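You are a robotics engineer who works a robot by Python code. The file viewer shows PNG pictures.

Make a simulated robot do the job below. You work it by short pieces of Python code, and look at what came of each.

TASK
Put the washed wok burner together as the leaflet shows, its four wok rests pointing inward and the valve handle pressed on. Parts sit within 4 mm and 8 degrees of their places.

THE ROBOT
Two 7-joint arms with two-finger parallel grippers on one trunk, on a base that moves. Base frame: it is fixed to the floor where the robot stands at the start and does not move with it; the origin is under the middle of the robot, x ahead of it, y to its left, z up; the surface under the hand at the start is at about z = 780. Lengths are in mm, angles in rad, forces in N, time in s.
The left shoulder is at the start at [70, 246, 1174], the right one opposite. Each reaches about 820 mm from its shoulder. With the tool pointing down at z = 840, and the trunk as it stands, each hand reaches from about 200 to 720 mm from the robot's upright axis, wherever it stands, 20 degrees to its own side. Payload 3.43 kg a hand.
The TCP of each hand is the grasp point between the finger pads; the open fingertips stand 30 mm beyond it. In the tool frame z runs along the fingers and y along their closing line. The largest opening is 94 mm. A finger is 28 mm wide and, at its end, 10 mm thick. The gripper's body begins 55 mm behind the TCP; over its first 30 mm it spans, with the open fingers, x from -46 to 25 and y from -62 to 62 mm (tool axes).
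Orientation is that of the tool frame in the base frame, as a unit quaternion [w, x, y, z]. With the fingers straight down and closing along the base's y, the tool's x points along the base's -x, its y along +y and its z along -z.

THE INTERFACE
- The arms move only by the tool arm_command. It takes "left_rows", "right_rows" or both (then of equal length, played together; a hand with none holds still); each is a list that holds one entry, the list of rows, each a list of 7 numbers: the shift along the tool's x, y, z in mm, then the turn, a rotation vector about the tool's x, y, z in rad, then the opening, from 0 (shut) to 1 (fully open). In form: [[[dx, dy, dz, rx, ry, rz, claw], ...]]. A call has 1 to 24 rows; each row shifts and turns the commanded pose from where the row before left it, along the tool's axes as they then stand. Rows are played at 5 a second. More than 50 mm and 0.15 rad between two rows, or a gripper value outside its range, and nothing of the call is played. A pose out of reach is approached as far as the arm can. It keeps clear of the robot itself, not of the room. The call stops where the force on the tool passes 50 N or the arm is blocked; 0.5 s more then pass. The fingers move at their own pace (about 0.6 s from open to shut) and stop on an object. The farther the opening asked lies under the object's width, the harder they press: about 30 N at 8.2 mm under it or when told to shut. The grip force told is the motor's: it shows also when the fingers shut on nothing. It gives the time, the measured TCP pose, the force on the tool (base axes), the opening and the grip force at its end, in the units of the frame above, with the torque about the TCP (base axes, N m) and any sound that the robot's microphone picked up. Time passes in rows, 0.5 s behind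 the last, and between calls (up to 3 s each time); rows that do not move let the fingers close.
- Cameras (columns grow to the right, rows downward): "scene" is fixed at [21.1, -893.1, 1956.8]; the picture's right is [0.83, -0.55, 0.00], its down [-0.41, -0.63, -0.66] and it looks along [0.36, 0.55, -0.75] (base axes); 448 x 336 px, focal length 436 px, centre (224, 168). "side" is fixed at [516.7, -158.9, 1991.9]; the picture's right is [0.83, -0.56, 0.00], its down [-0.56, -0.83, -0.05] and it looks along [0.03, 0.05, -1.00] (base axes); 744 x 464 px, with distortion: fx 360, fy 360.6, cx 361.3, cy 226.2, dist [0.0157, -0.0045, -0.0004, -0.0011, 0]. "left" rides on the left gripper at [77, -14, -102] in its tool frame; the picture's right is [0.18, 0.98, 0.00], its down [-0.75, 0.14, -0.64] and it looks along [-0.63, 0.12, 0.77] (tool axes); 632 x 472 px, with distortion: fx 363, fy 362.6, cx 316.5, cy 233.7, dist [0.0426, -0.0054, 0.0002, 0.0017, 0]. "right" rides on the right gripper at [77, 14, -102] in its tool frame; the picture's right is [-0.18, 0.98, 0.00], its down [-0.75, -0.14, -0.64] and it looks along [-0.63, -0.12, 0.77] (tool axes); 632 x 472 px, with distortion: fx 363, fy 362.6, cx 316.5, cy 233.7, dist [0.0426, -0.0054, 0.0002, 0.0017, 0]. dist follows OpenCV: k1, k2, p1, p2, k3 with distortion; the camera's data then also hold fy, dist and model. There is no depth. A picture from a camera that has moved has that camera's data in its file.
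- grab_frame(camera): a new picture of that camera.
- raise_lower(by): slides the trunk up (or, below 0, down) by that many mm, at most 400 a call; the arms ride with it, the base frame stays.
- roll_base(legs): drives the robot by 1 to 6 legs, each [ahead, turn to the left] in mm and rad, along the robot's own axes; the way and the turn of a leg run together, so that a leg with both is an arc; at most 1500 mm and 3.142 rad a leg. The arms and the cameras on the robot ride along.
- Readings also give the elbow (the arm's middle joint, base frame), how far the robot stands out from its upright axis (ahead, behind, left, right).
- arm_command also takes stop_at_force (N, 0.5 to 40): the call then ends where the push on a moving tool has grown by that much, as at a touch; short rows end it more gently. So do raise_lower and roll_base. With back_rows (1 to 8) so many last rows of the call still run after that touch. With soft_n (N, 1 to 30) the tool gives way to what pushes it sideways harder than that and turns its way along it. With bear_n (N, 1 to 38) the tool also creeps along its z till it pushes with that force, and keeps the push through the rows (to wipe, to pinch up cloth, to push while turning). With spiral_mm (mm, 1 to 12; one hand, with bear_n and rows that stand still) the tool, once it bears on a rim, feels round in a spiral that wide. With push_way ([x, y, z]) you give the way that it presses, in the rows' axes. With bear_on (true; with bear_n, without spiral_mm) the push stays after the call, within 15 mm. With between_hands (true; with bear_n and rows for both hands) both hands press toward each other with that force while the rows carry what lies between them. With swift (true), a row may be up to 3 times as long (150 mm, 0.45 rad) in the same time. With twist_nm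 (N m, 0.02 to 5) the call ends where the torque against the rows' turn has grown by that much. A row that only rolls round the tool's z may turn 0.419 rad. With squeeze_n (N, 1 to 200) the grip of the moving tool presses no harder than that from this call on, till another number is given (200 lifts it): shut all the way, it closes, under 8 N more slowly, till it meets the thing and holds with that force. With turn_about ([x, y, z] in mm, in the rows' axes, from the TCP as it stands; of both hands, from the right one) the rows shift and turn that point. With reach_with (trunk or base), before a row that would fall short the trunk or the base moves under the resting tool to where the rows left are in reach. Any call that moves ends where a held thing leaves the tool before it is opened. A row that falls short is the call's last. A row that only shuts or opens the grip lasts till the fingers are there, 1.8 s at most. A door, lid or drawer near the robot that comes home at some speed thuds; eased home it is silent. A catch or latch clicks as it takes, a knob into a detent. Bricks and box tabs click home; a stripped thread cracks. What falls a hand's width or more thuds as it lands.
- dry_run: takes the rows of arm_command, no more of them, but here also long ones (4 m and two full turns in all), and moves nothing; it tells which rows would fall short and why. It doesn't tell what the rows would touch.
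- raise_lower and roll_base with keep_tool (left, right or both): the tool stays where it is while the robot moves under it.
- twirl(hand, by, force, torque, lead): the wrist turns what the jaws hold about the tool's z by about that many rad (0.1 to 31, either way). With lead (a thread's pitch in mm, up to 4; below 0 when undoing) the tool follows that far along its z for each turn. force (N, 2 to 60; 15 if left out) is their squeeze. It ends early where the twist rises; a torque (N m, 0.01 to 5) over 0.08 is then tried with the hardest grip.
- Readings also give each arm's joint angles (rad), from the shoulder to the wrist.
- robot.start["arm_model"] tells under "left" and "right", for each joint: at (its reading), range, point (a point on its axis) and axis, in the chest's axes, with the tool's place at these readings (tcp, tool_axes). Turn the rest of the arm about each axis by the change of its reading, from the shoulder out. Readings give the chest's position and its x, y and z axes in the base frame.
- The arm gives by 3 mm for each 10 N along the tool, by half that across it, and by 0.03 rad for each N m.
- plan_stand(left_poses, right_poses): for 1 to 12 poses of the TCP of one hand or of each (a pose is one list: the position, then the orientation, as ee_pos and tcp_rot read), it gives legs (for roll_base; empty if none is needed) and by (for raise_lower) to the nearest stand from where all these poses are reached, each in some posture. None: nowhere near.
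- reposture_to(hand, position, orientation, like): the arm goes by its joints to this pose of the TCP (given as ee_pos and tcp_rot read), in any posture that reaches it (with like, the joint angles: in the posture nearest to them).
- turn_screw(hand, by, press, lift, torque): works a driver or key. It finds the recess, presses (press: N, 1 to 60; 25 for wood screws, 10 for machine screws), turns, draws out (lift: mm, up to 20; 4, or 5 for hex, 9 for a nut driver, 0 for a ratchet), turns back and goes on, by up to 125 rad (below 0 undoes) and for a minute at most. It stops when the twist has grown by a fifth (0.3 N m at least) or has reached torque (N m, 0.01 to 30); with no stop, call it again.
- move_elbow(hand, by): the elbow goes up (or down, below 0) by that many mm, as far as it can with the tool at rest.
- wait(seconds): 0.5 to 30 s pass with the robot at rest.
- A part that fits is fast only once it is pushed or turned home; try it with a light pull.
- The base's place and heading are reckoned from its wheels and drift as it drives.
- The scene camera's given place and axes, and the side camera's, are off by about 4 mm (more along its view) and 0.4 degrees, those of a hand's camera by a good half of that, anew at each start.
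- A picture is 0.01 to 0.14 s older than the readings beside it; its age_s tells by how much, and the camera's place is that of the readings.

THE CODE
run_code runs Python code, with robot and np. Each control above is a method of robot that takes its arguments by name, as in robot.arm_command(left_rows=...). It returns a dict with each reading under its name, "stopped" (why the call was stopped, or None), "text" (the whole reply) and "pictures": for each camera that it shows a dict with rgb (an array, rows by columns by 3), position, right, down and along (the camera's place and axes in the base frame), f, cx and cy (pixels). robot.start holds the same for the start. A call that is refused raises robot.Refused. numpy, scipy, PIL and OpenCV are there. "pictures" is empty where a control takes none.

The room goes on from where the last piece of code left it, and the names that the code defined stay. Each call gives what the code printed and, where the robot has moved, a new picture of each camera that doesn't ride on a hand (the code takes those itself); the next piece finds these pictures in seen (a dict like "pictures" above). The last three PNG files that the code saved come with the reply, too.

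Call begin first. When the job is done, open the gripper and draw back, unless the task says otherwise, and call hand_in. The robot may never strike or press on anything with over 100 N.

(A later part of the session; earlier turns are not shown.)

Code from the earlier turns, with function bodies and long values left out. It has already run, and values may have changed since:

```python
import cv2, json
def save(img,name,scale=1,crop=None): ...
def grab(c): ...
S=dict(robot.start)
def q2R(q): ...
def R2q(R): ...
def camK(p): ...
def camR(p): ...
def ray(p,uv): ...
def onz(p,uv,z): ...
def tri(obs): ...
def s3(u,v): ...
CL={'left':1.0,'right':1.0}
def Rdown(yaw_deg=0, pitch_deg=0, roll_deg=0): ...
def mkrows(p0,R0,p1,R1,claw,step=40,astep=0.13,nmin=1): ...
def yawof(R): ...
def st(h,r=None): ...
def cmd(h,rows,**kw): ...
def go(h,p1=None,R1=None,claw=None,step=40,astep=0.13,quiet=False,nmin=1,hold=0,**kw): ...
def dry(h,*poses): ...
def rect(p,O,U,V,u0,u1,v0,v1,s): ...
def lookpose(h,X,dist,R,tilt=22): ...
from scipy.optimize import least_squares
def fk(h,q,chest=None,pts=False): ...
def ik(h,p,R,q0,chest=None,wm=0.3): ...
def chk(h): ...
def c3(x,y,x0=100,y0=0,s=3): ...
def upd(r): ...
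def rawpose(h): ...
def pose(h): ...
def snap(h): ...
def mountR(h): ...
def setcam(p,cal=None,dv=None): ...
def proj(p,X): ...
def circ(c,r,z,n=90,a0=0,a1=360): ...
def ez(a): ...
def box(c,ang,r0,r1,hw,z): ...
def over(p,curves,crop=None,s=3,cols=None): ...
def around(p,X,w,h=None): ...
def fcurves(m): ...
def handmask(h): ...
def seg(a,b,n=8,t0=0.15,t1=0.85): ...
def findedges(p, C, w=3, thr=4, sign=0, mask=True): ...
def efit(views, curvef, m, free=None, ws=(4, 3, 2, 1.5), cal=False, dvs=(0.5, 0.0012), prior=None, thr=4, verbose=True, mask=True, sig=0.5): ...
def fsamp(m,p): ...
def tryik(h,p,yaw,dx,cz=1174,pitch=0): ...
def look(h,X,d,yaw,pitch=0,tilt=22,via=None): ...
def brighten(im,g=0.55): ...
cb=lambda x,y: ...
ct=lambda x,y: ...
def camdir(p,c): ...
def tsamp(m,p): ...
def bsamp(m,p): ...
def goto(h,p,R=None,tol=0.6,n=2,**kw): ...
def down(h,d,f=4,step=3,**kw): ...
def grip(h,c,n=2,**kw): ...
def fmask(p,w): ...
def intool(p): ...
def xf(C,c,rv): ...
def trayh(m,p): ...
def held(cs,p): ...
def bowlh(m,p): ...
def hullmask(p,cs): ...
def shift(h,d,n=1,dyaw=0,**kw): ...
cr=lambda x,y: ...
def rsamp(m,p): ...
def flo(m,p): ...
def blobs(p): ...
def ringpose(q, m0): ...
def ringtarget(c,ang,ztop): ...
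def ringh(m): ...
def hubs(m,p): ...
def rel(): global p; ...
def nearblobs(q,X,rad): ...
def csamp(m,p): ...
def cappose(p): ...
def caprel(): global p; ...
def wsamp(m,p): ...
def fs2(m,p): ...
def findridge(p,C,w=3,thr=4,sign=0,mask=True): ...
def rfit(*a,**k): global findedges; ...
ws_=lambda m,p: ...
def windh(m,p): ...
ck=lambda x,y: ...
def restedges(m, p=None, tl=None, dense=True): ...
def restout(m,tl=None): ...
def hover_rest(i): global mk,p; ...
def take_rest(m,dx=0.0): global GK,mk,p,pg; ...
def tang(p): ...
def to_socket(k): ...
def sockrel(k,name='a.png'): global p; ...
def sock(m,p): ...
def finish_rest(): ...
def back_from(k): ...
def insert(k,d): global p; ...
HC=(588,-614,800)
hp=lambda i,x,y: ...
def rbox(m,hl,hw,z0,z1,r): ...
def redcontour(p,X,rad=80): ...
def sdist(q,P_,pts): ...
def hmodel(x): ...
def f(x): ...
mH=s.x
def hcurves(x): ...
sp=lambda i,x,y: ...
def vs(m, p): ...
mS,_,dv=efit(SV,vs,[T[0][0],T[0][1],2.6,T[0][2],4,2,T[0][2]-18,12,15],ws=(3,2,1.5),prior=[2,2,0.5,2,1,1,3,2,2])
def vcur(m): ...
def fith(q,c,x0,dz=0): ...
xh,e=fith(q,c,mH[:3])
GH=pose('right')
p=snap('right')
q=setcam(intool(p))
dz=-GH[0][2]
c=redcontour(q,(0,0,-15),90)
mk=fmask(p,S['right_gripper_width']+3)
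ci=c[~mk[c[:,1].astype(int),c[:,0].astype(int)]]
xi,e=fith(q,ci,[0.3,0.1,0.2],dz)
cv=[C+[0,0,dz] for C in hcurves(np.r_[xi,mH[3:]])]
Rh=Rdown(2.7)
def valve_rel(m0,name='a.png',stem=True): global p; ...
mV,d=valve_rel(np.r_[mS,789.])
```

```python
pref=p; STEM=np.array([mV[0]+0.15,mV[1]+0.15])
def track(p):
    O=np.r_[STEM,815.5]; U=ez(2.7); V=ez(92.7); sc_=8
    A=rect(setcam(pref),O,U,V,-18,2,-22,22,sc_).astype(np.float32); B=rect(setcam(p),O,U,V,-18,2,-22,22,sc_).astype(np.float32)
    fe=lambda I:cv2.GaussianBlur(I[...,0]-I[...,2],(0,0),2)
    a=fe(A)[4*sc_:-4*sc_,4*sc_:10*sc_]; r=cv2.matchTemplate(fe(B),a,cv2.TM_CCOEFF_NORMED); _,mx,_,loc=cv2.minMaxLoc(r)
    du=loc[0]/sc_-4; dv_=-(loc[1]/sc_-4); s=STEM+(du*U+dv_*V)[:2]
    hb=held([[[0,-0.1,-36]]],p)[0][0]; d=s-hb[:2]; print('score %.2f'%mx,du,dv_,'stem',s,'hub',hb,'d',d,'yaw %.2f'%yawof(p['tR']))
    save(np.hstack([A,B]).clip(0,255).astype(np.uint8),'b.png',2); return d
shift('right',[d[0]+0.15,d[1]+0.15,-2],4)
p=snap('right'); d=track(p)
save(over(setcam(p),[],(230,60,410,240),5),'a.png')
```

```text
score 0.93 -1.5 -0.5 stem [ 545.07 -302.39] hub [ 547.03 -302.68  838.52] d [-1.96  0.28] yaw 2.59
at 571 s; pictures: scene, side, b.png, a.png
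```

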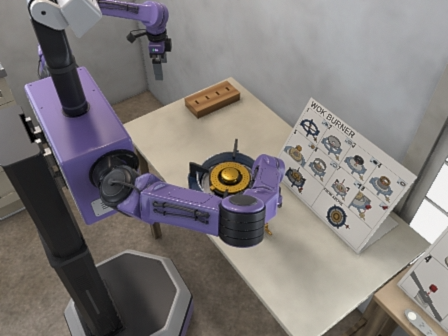

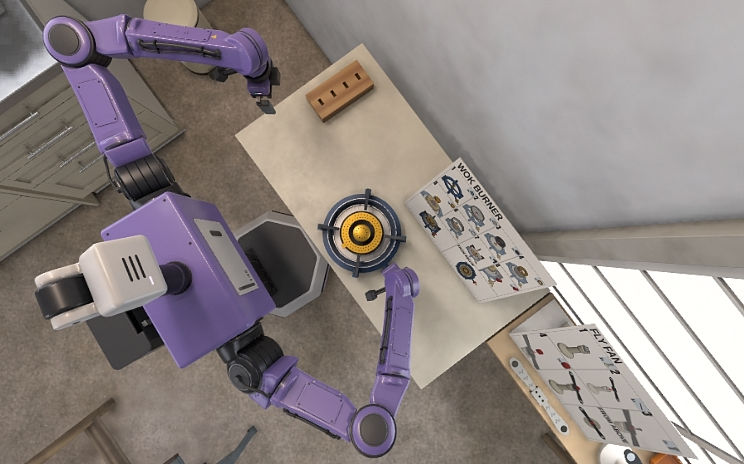

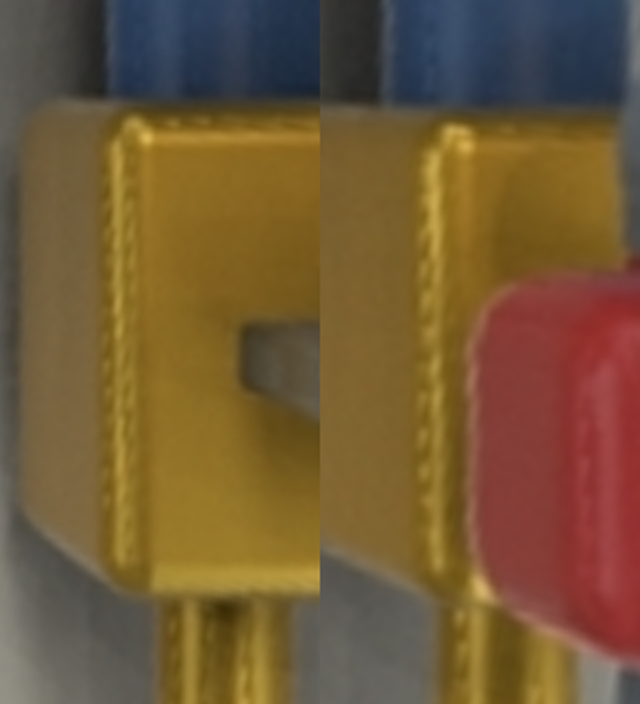

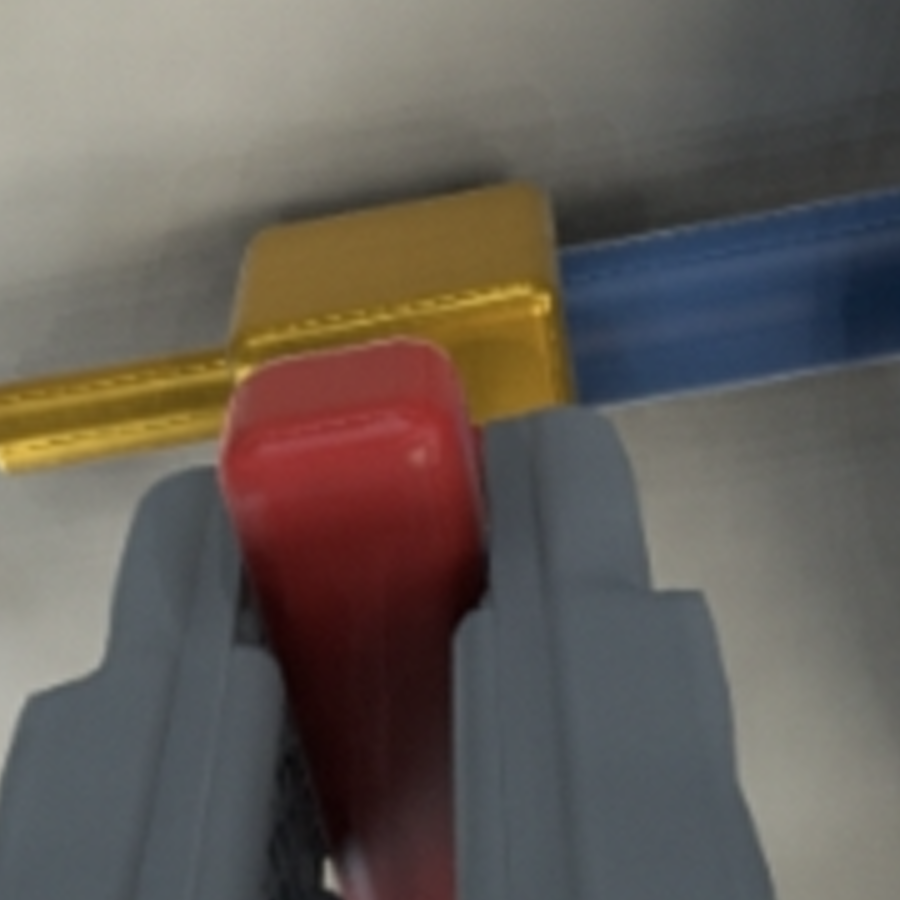

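```python
shift('right',[-0.7,0.3,0])
r=down('right',20,4,1.0)
p=snap('right'); st('right'); d=track(p)
save(over(setcam(p),[],(230,60,410,240),5),'a.png')
```

```text
right t 575.6 pos [ 546.75 -301.77  859.48] yaw 2.6 z [0.002, -0.002, -1.0] F [2.6, -2.3, 0.3] T [-0.03, -0.01, 0.01] w 16.5 gf 30.0 stopped: stopped in row 19 (right hand): the force on the tool changed by as much as was asked; the commanded pose now lies on the row's line, as far along as the tool got
   | right joints allow a turn about the tool's z of: [3.665, -4.189]
   | heard: snap
   | stopped in row 19 (right hand): the force on the tool changed by as much as was asked; the commanded pose now lies on the row's line, as far along as the tool got
right t 576.1 pos [ 545.85 -302.23  859.33] yaw 2.6 z [0.002, -0.002, -1.0] F [3.3, -1.2, 1.2] T [-0.01, 0.0, 0.01] w 16.5 gf 30.5 stopped: None
score 0.88 -3.625 -0.125 stem [ 542.93 -302.12] hub [ 545.92 -302.39  823.33] d [-2.99  0.27] yaw 2.59
at 576 s; pictures: scene, side, b.png, a.png
```

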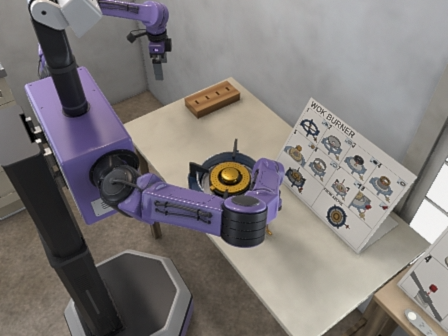

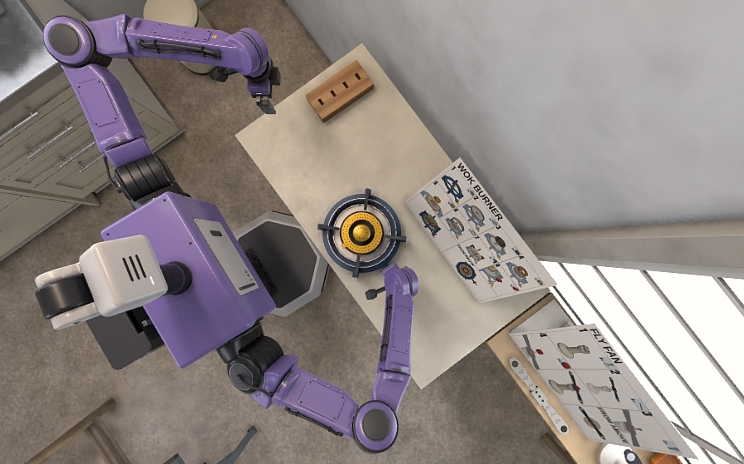

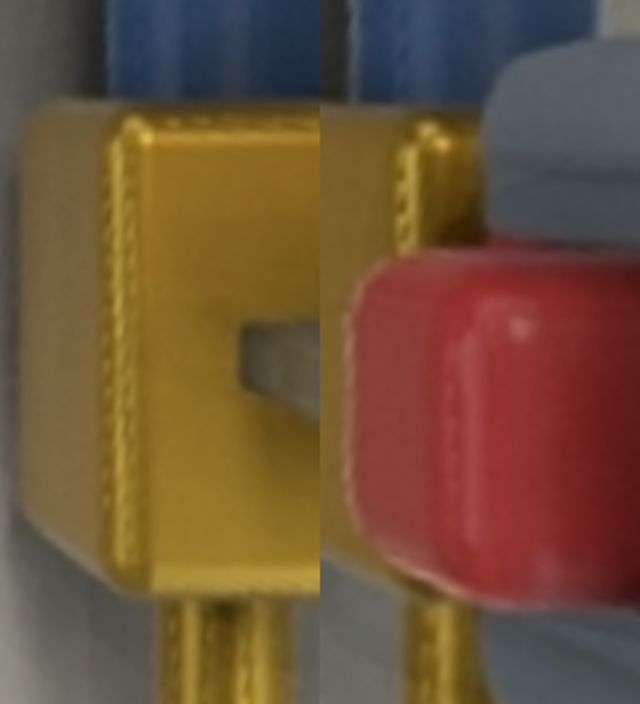

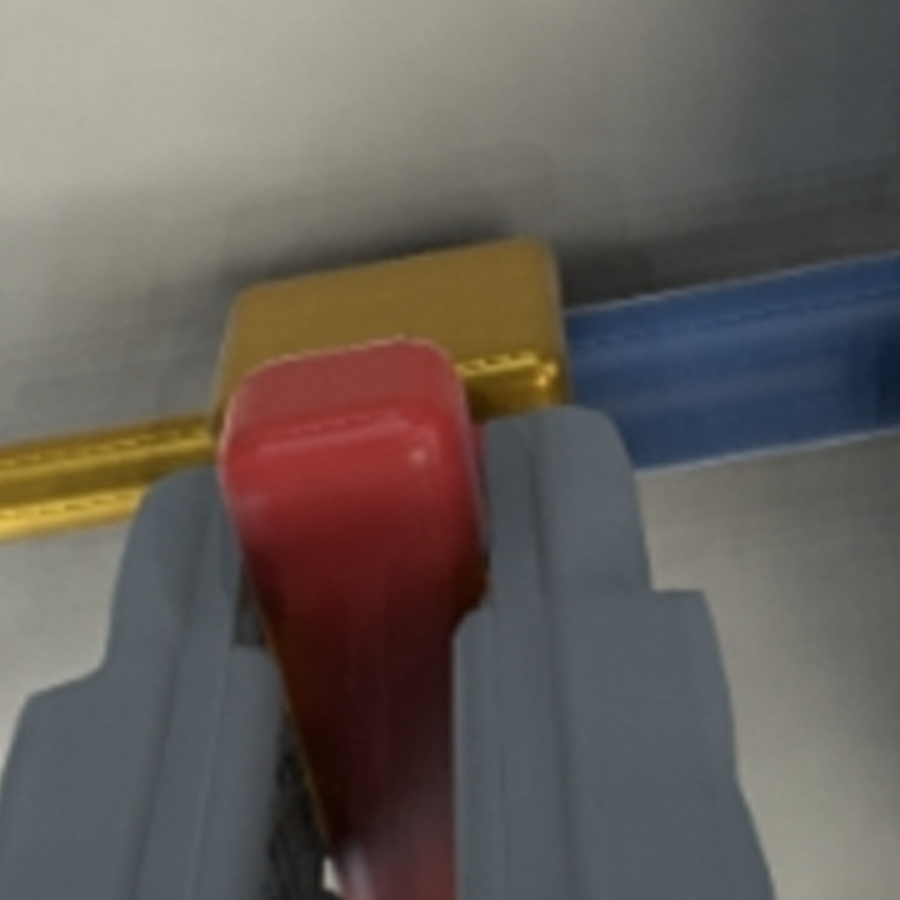

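```python
shift('right',[0.4,-0.2,0])
z0=pose('right')[0][2]
down('right',7,14,0.7); upd(robot.wait(seconds=0.5)); st('right')
z1=pose('right')[0][2]
down('right',-6,4,0.5); upd(robot.wait(seconds=0.5)); st('right')
print(z0,z1,pose('right')[0][2])
```

```text
right t 578.7 pos [ 545.49 -301.72  859.07] yaw 2.7 z [0.001, -0.002, -1.0] F [0.3, -1.1, 0.7] T [-0.08, 0.03, -0.01] w 16.5 gf 29.8 stopped: stopped in row 9 (right hand): the force on the tool changed by as much as was asked; the commanded pose now lies on the row's line, as far along as the tool got
   | right joints allow a turn about the tool's z of: [3.665, -4.189]
   | stopped in row 9 (right hand): the force on the tool changed by as much as was asked; the commanded pose now lies on the row's line, as far along as the tool got
right t 579.2 pos [ 545.58 -301.59  859.16] yaw 2.6 z [0.001, -0.002, -1.0] F [-0.9, 0.8, -0.2] T [-0.03, 0.06, 0.01] w 16.5 gf 30.4 stopped: None
right t 580.9 pos [ 545.69 -301.69  859.22] yaw 2.7 z [-0.0, -0.002, -1.0] F [-0.4, 0.8, 0.6] T [0.0, 0.02, -0.01] w 16.5 gf 30.0 stopped: stopped in row 6 (right hand): the force on the tool changed by as much as was asked; the commanded pose now lies on the row's line, as far along as the tool got
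   | right joints allow a turn about the tool's z of: [3.665, -4.189]
   | stopped in row 6 (right hand): the force on the tool changed by as much as was asked; the commanded pose now lies on the row's line, as far along as the tool got
right t 581.4 pos [ 545.68 -301.72  859.26] yaw 2.7 z [0.001, -0.002, -1.0] F [-0.4, -0.8, 0.2] T [-0.04, 0.06, 0.03] w 16.5 gf 30.2 stopped: None
859.3340983075493 859.1569070662351 859.2607164559965
at 581 s; pictures: scene, side
```

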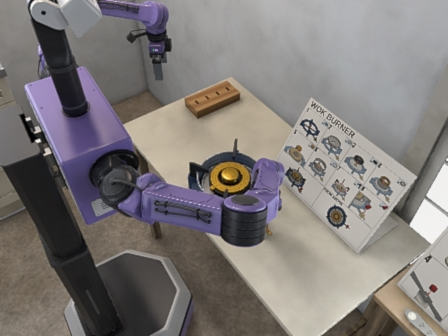

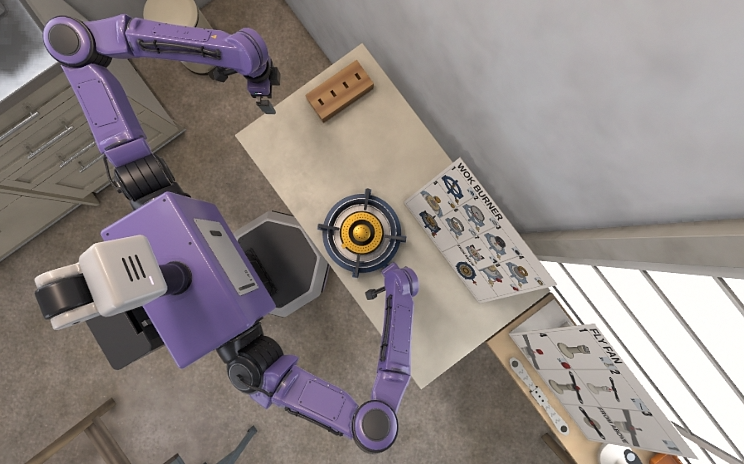

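```python
grip('right',0.45,3)
shift('right',[0,0,60],6); shift('right',[0,0,70],3)
CL['right']=1.0
go('right',[540,-380,1000],Rdown(45),quiet=True)
I1=look('right',(540,-230,850),280,80,35,24)
go('right',pose('right')[0]+[0,0,100],None,quiet=True)
I2=look('right',(537,-140,870),370,90,0,20)
I3=look('right',(537,-140,870),370,0,0,20)
save(brighten(over(setcam(I1),[],(110,0,530,300),3),0.75),'a.png')
save(brighten(np.hstack([over(setcam(x),[],(130,0,510,290),1.9) for x in (I2,I3)]),0.75),'b.png')
for x in (I2,I3): mr=ringpose(setcam(x),[537.5,-128.5,871,0,0,182.4])
```

```text
right t 582.4 pos [ 545.4  -300.68  859.29] yaw 2.7 z [0.002, -0.001, -1.0] F [0.1, 0.6, 0.3] T [0.01, 0.03, 0.0] w 42.4 gf 0.1 stopped: None
   | right joints allow a turn about the tool's z of: [3.665, -4.189]
ring [ 537.44 -128.13  871.93] tilt [-0.11 -0.03] ang 182.37 58 0.12
ring [ 537.25 -127.79  871.42] tilt [-0.05  0.13] ang 182.36 55 0.12
at 597 s; pictures: scene, side, a.png, b.png
```

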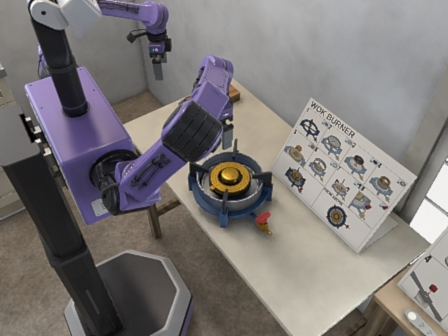

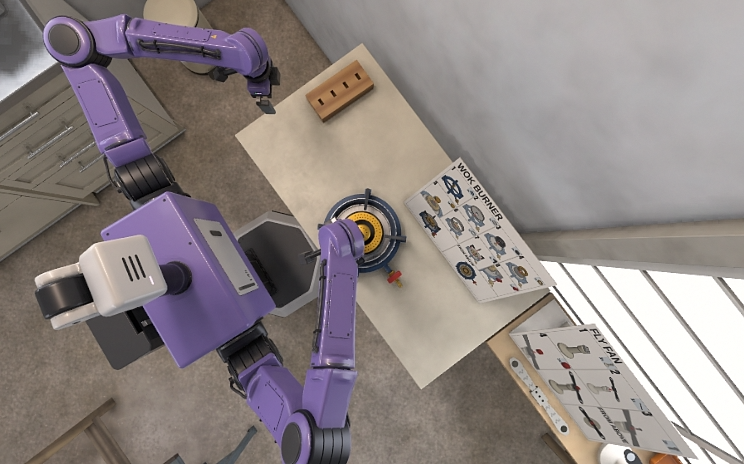

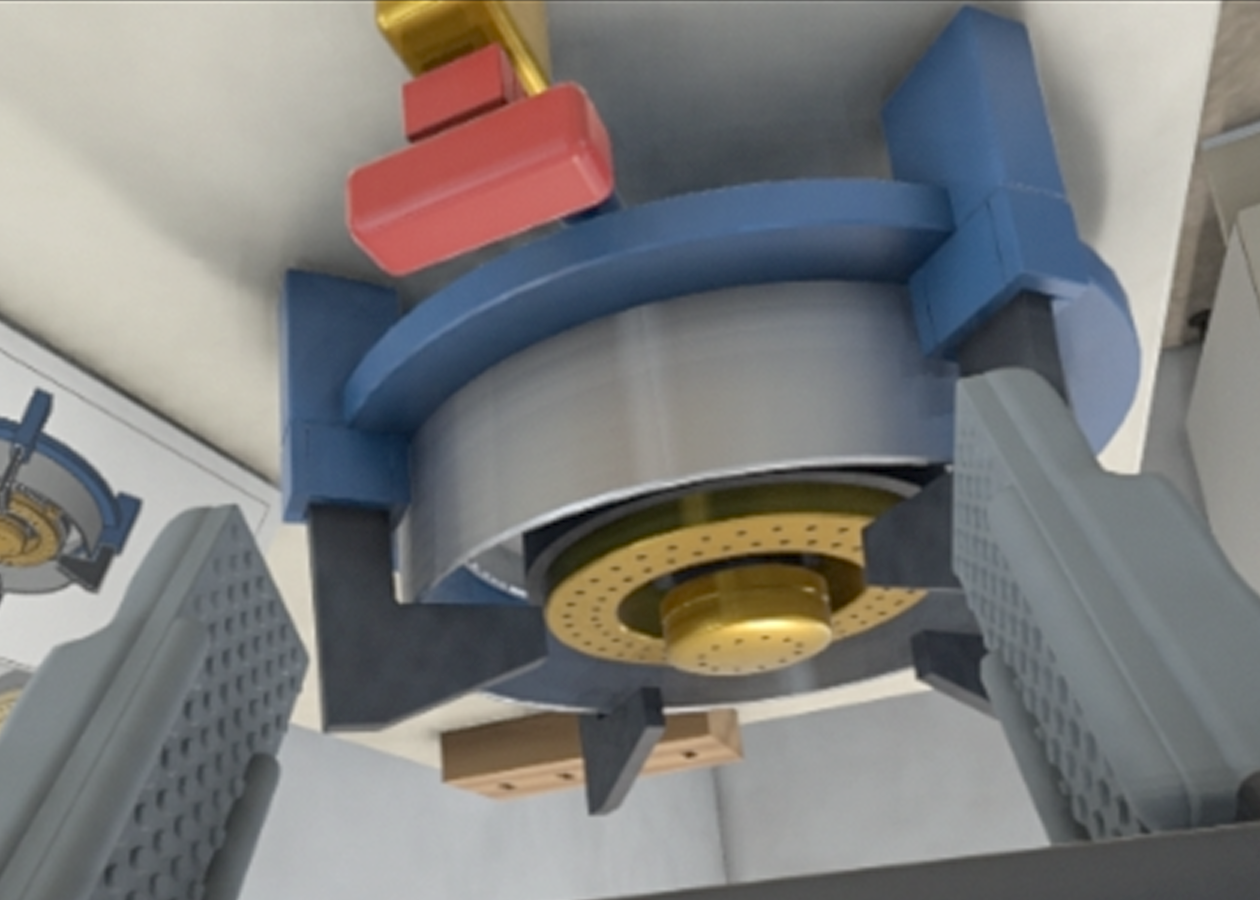

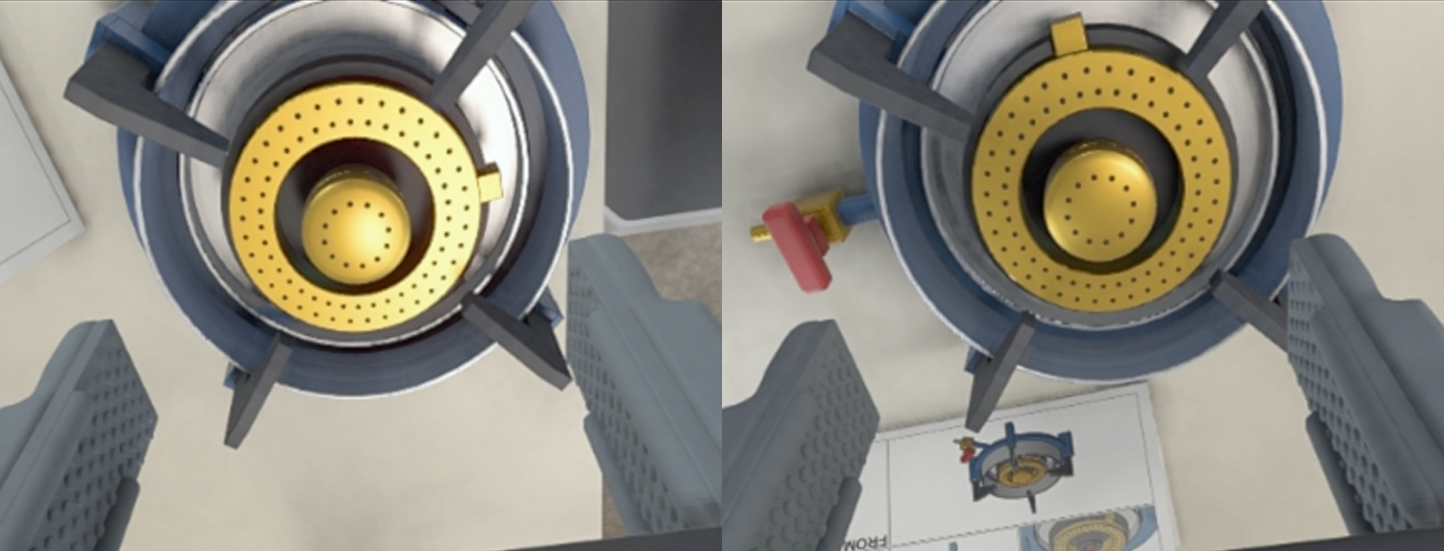

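```python
C0=np.array([537.5,-128.0]); A0=2.65
def allrests(): return [np.r_[C0+135.2*ez(A0+a)[:2],916,A0+a+180,0,0] for a in (45,135,225,315)]
for mr_ in allrests():
    def e(m,p):
        cs=restedges(m,p,50); return [cs[i] for i in (0,1,3,4,6,7)]
    m,_,_=efit([I1,I2,I3],e,mr_,free=[0,1,2,3],ws=(3,2,1.5),thr=3,verbose=False,dvs=(0.3,0.0008),prior=[3,3,3,3,1,1])
    print('rest offset',m[:4]-mr_[:4])
cv=sum([restout(m,62) for m in allrests()],[])+[circ(C0,15.88,888.7),circ(C0,106.3,878.5)]+[C+[0,0,43.2] for C in hcurves(np.r_[C0+174.8*ez(A0-90)[:2],A0,mH[3:]])]
save(brighten(np.hstack([over(setcam(x),cv,(130,0,510,290),1.9) for x in (I2,I3)]),0.75),'b.png')
save(brighten(over(setcam(I1),cv,(110,0,530,300),3),0.75),'a.png')
go('right',[470,-480,1080],Rdown(0)); st('left')
s_=grab('side'); save(s_['rgb'],'c.png',5,(290,165,450,310))
```

```text
rest offset [-0.93 -0.78 -1.41  0.31]
rest offset [ 0.41  0.55 -0.98 -0.66]
rest offset [ 2.78  0.25 -2.43  1.01]
rest offset [-0.69  1.04 -1.98  0.94]
right t 600.0 pos [ 470.85 -480.19 1078.61] yaw 0.3 z [-0.0, 0.003, -1.0] F [-0.2, 0.0, -0.2] T [0.01, 0.01, 0.0] w 93.6 gf 0.2 stopped: None
   | right joints allow a turn about the tool's z of: [1.745, -4.538]
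left t 600.0 pos [ 541.63  329.1  1039.11] yaw -35.2 z [0.0, 0.002, -1.0] F [-0.1, -0.8, 0.6] T [0.0, 0.01, 0.01] w 93.6 gf 0.0 stopped: None
at 600 s; pictures: scene, side, b.png, a.png, c.png
```

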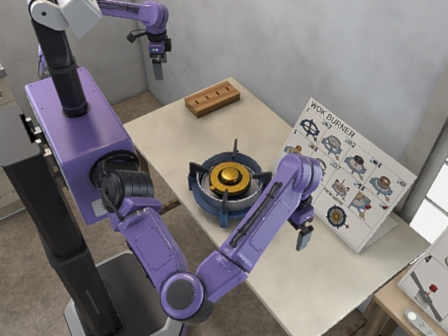

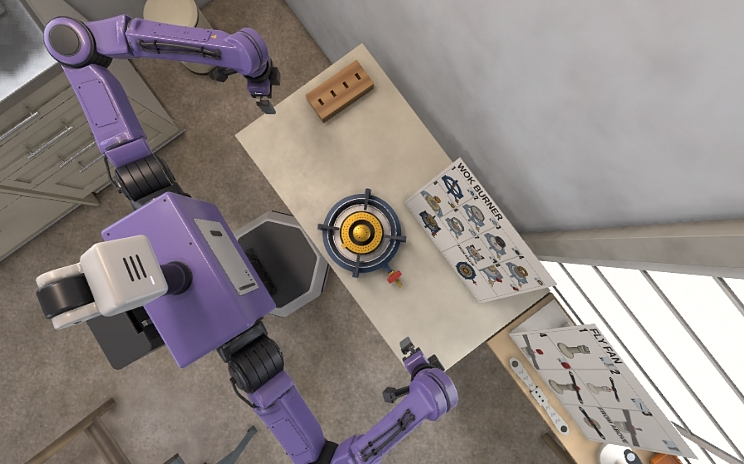

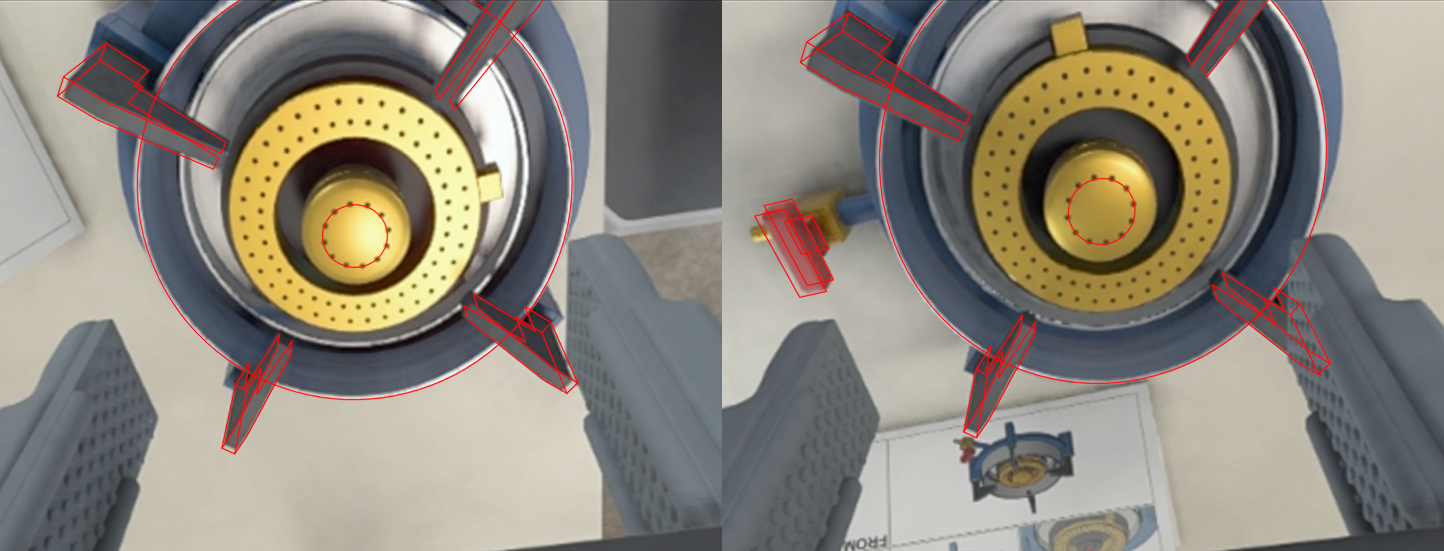

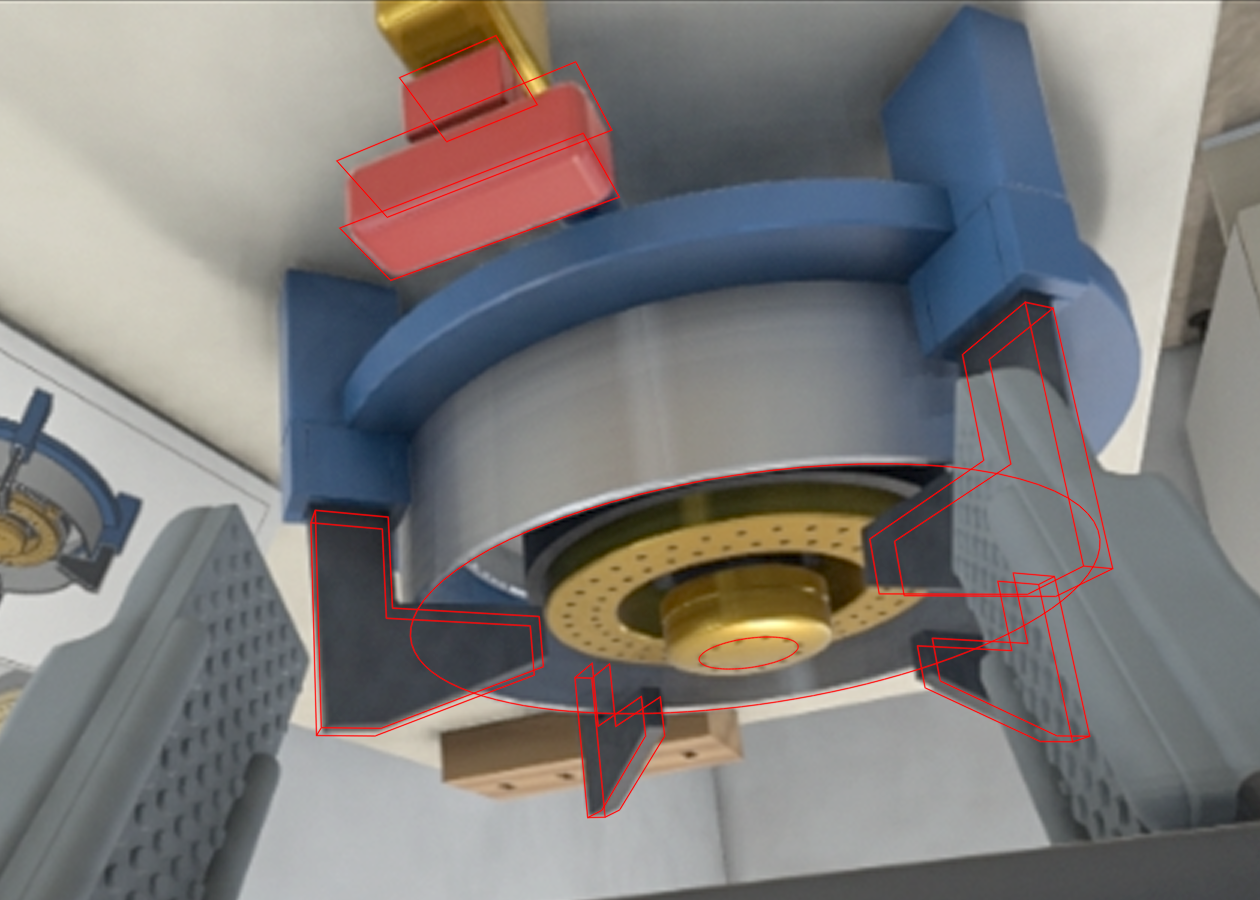

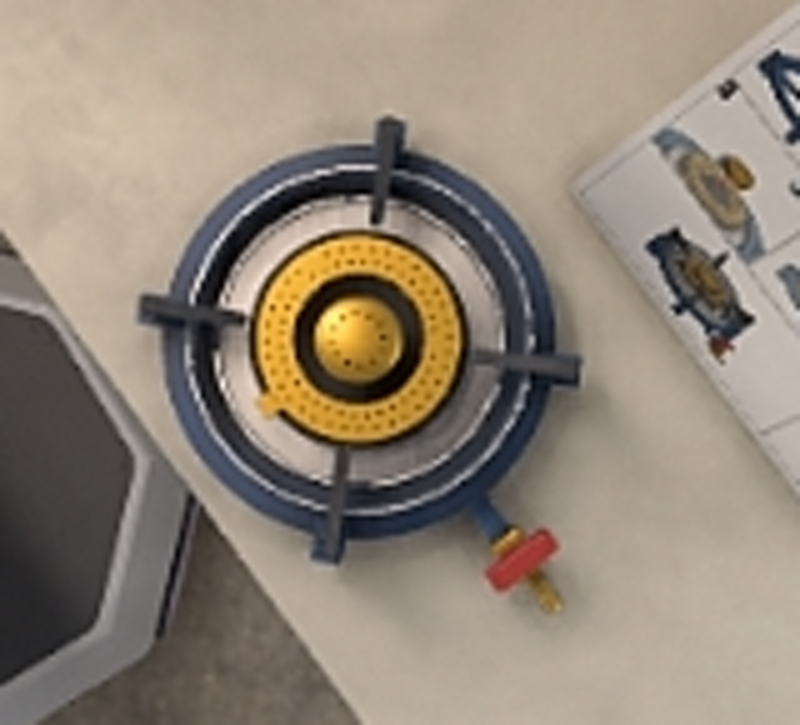

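Request:
hand_in()

```text
Handed in.
```

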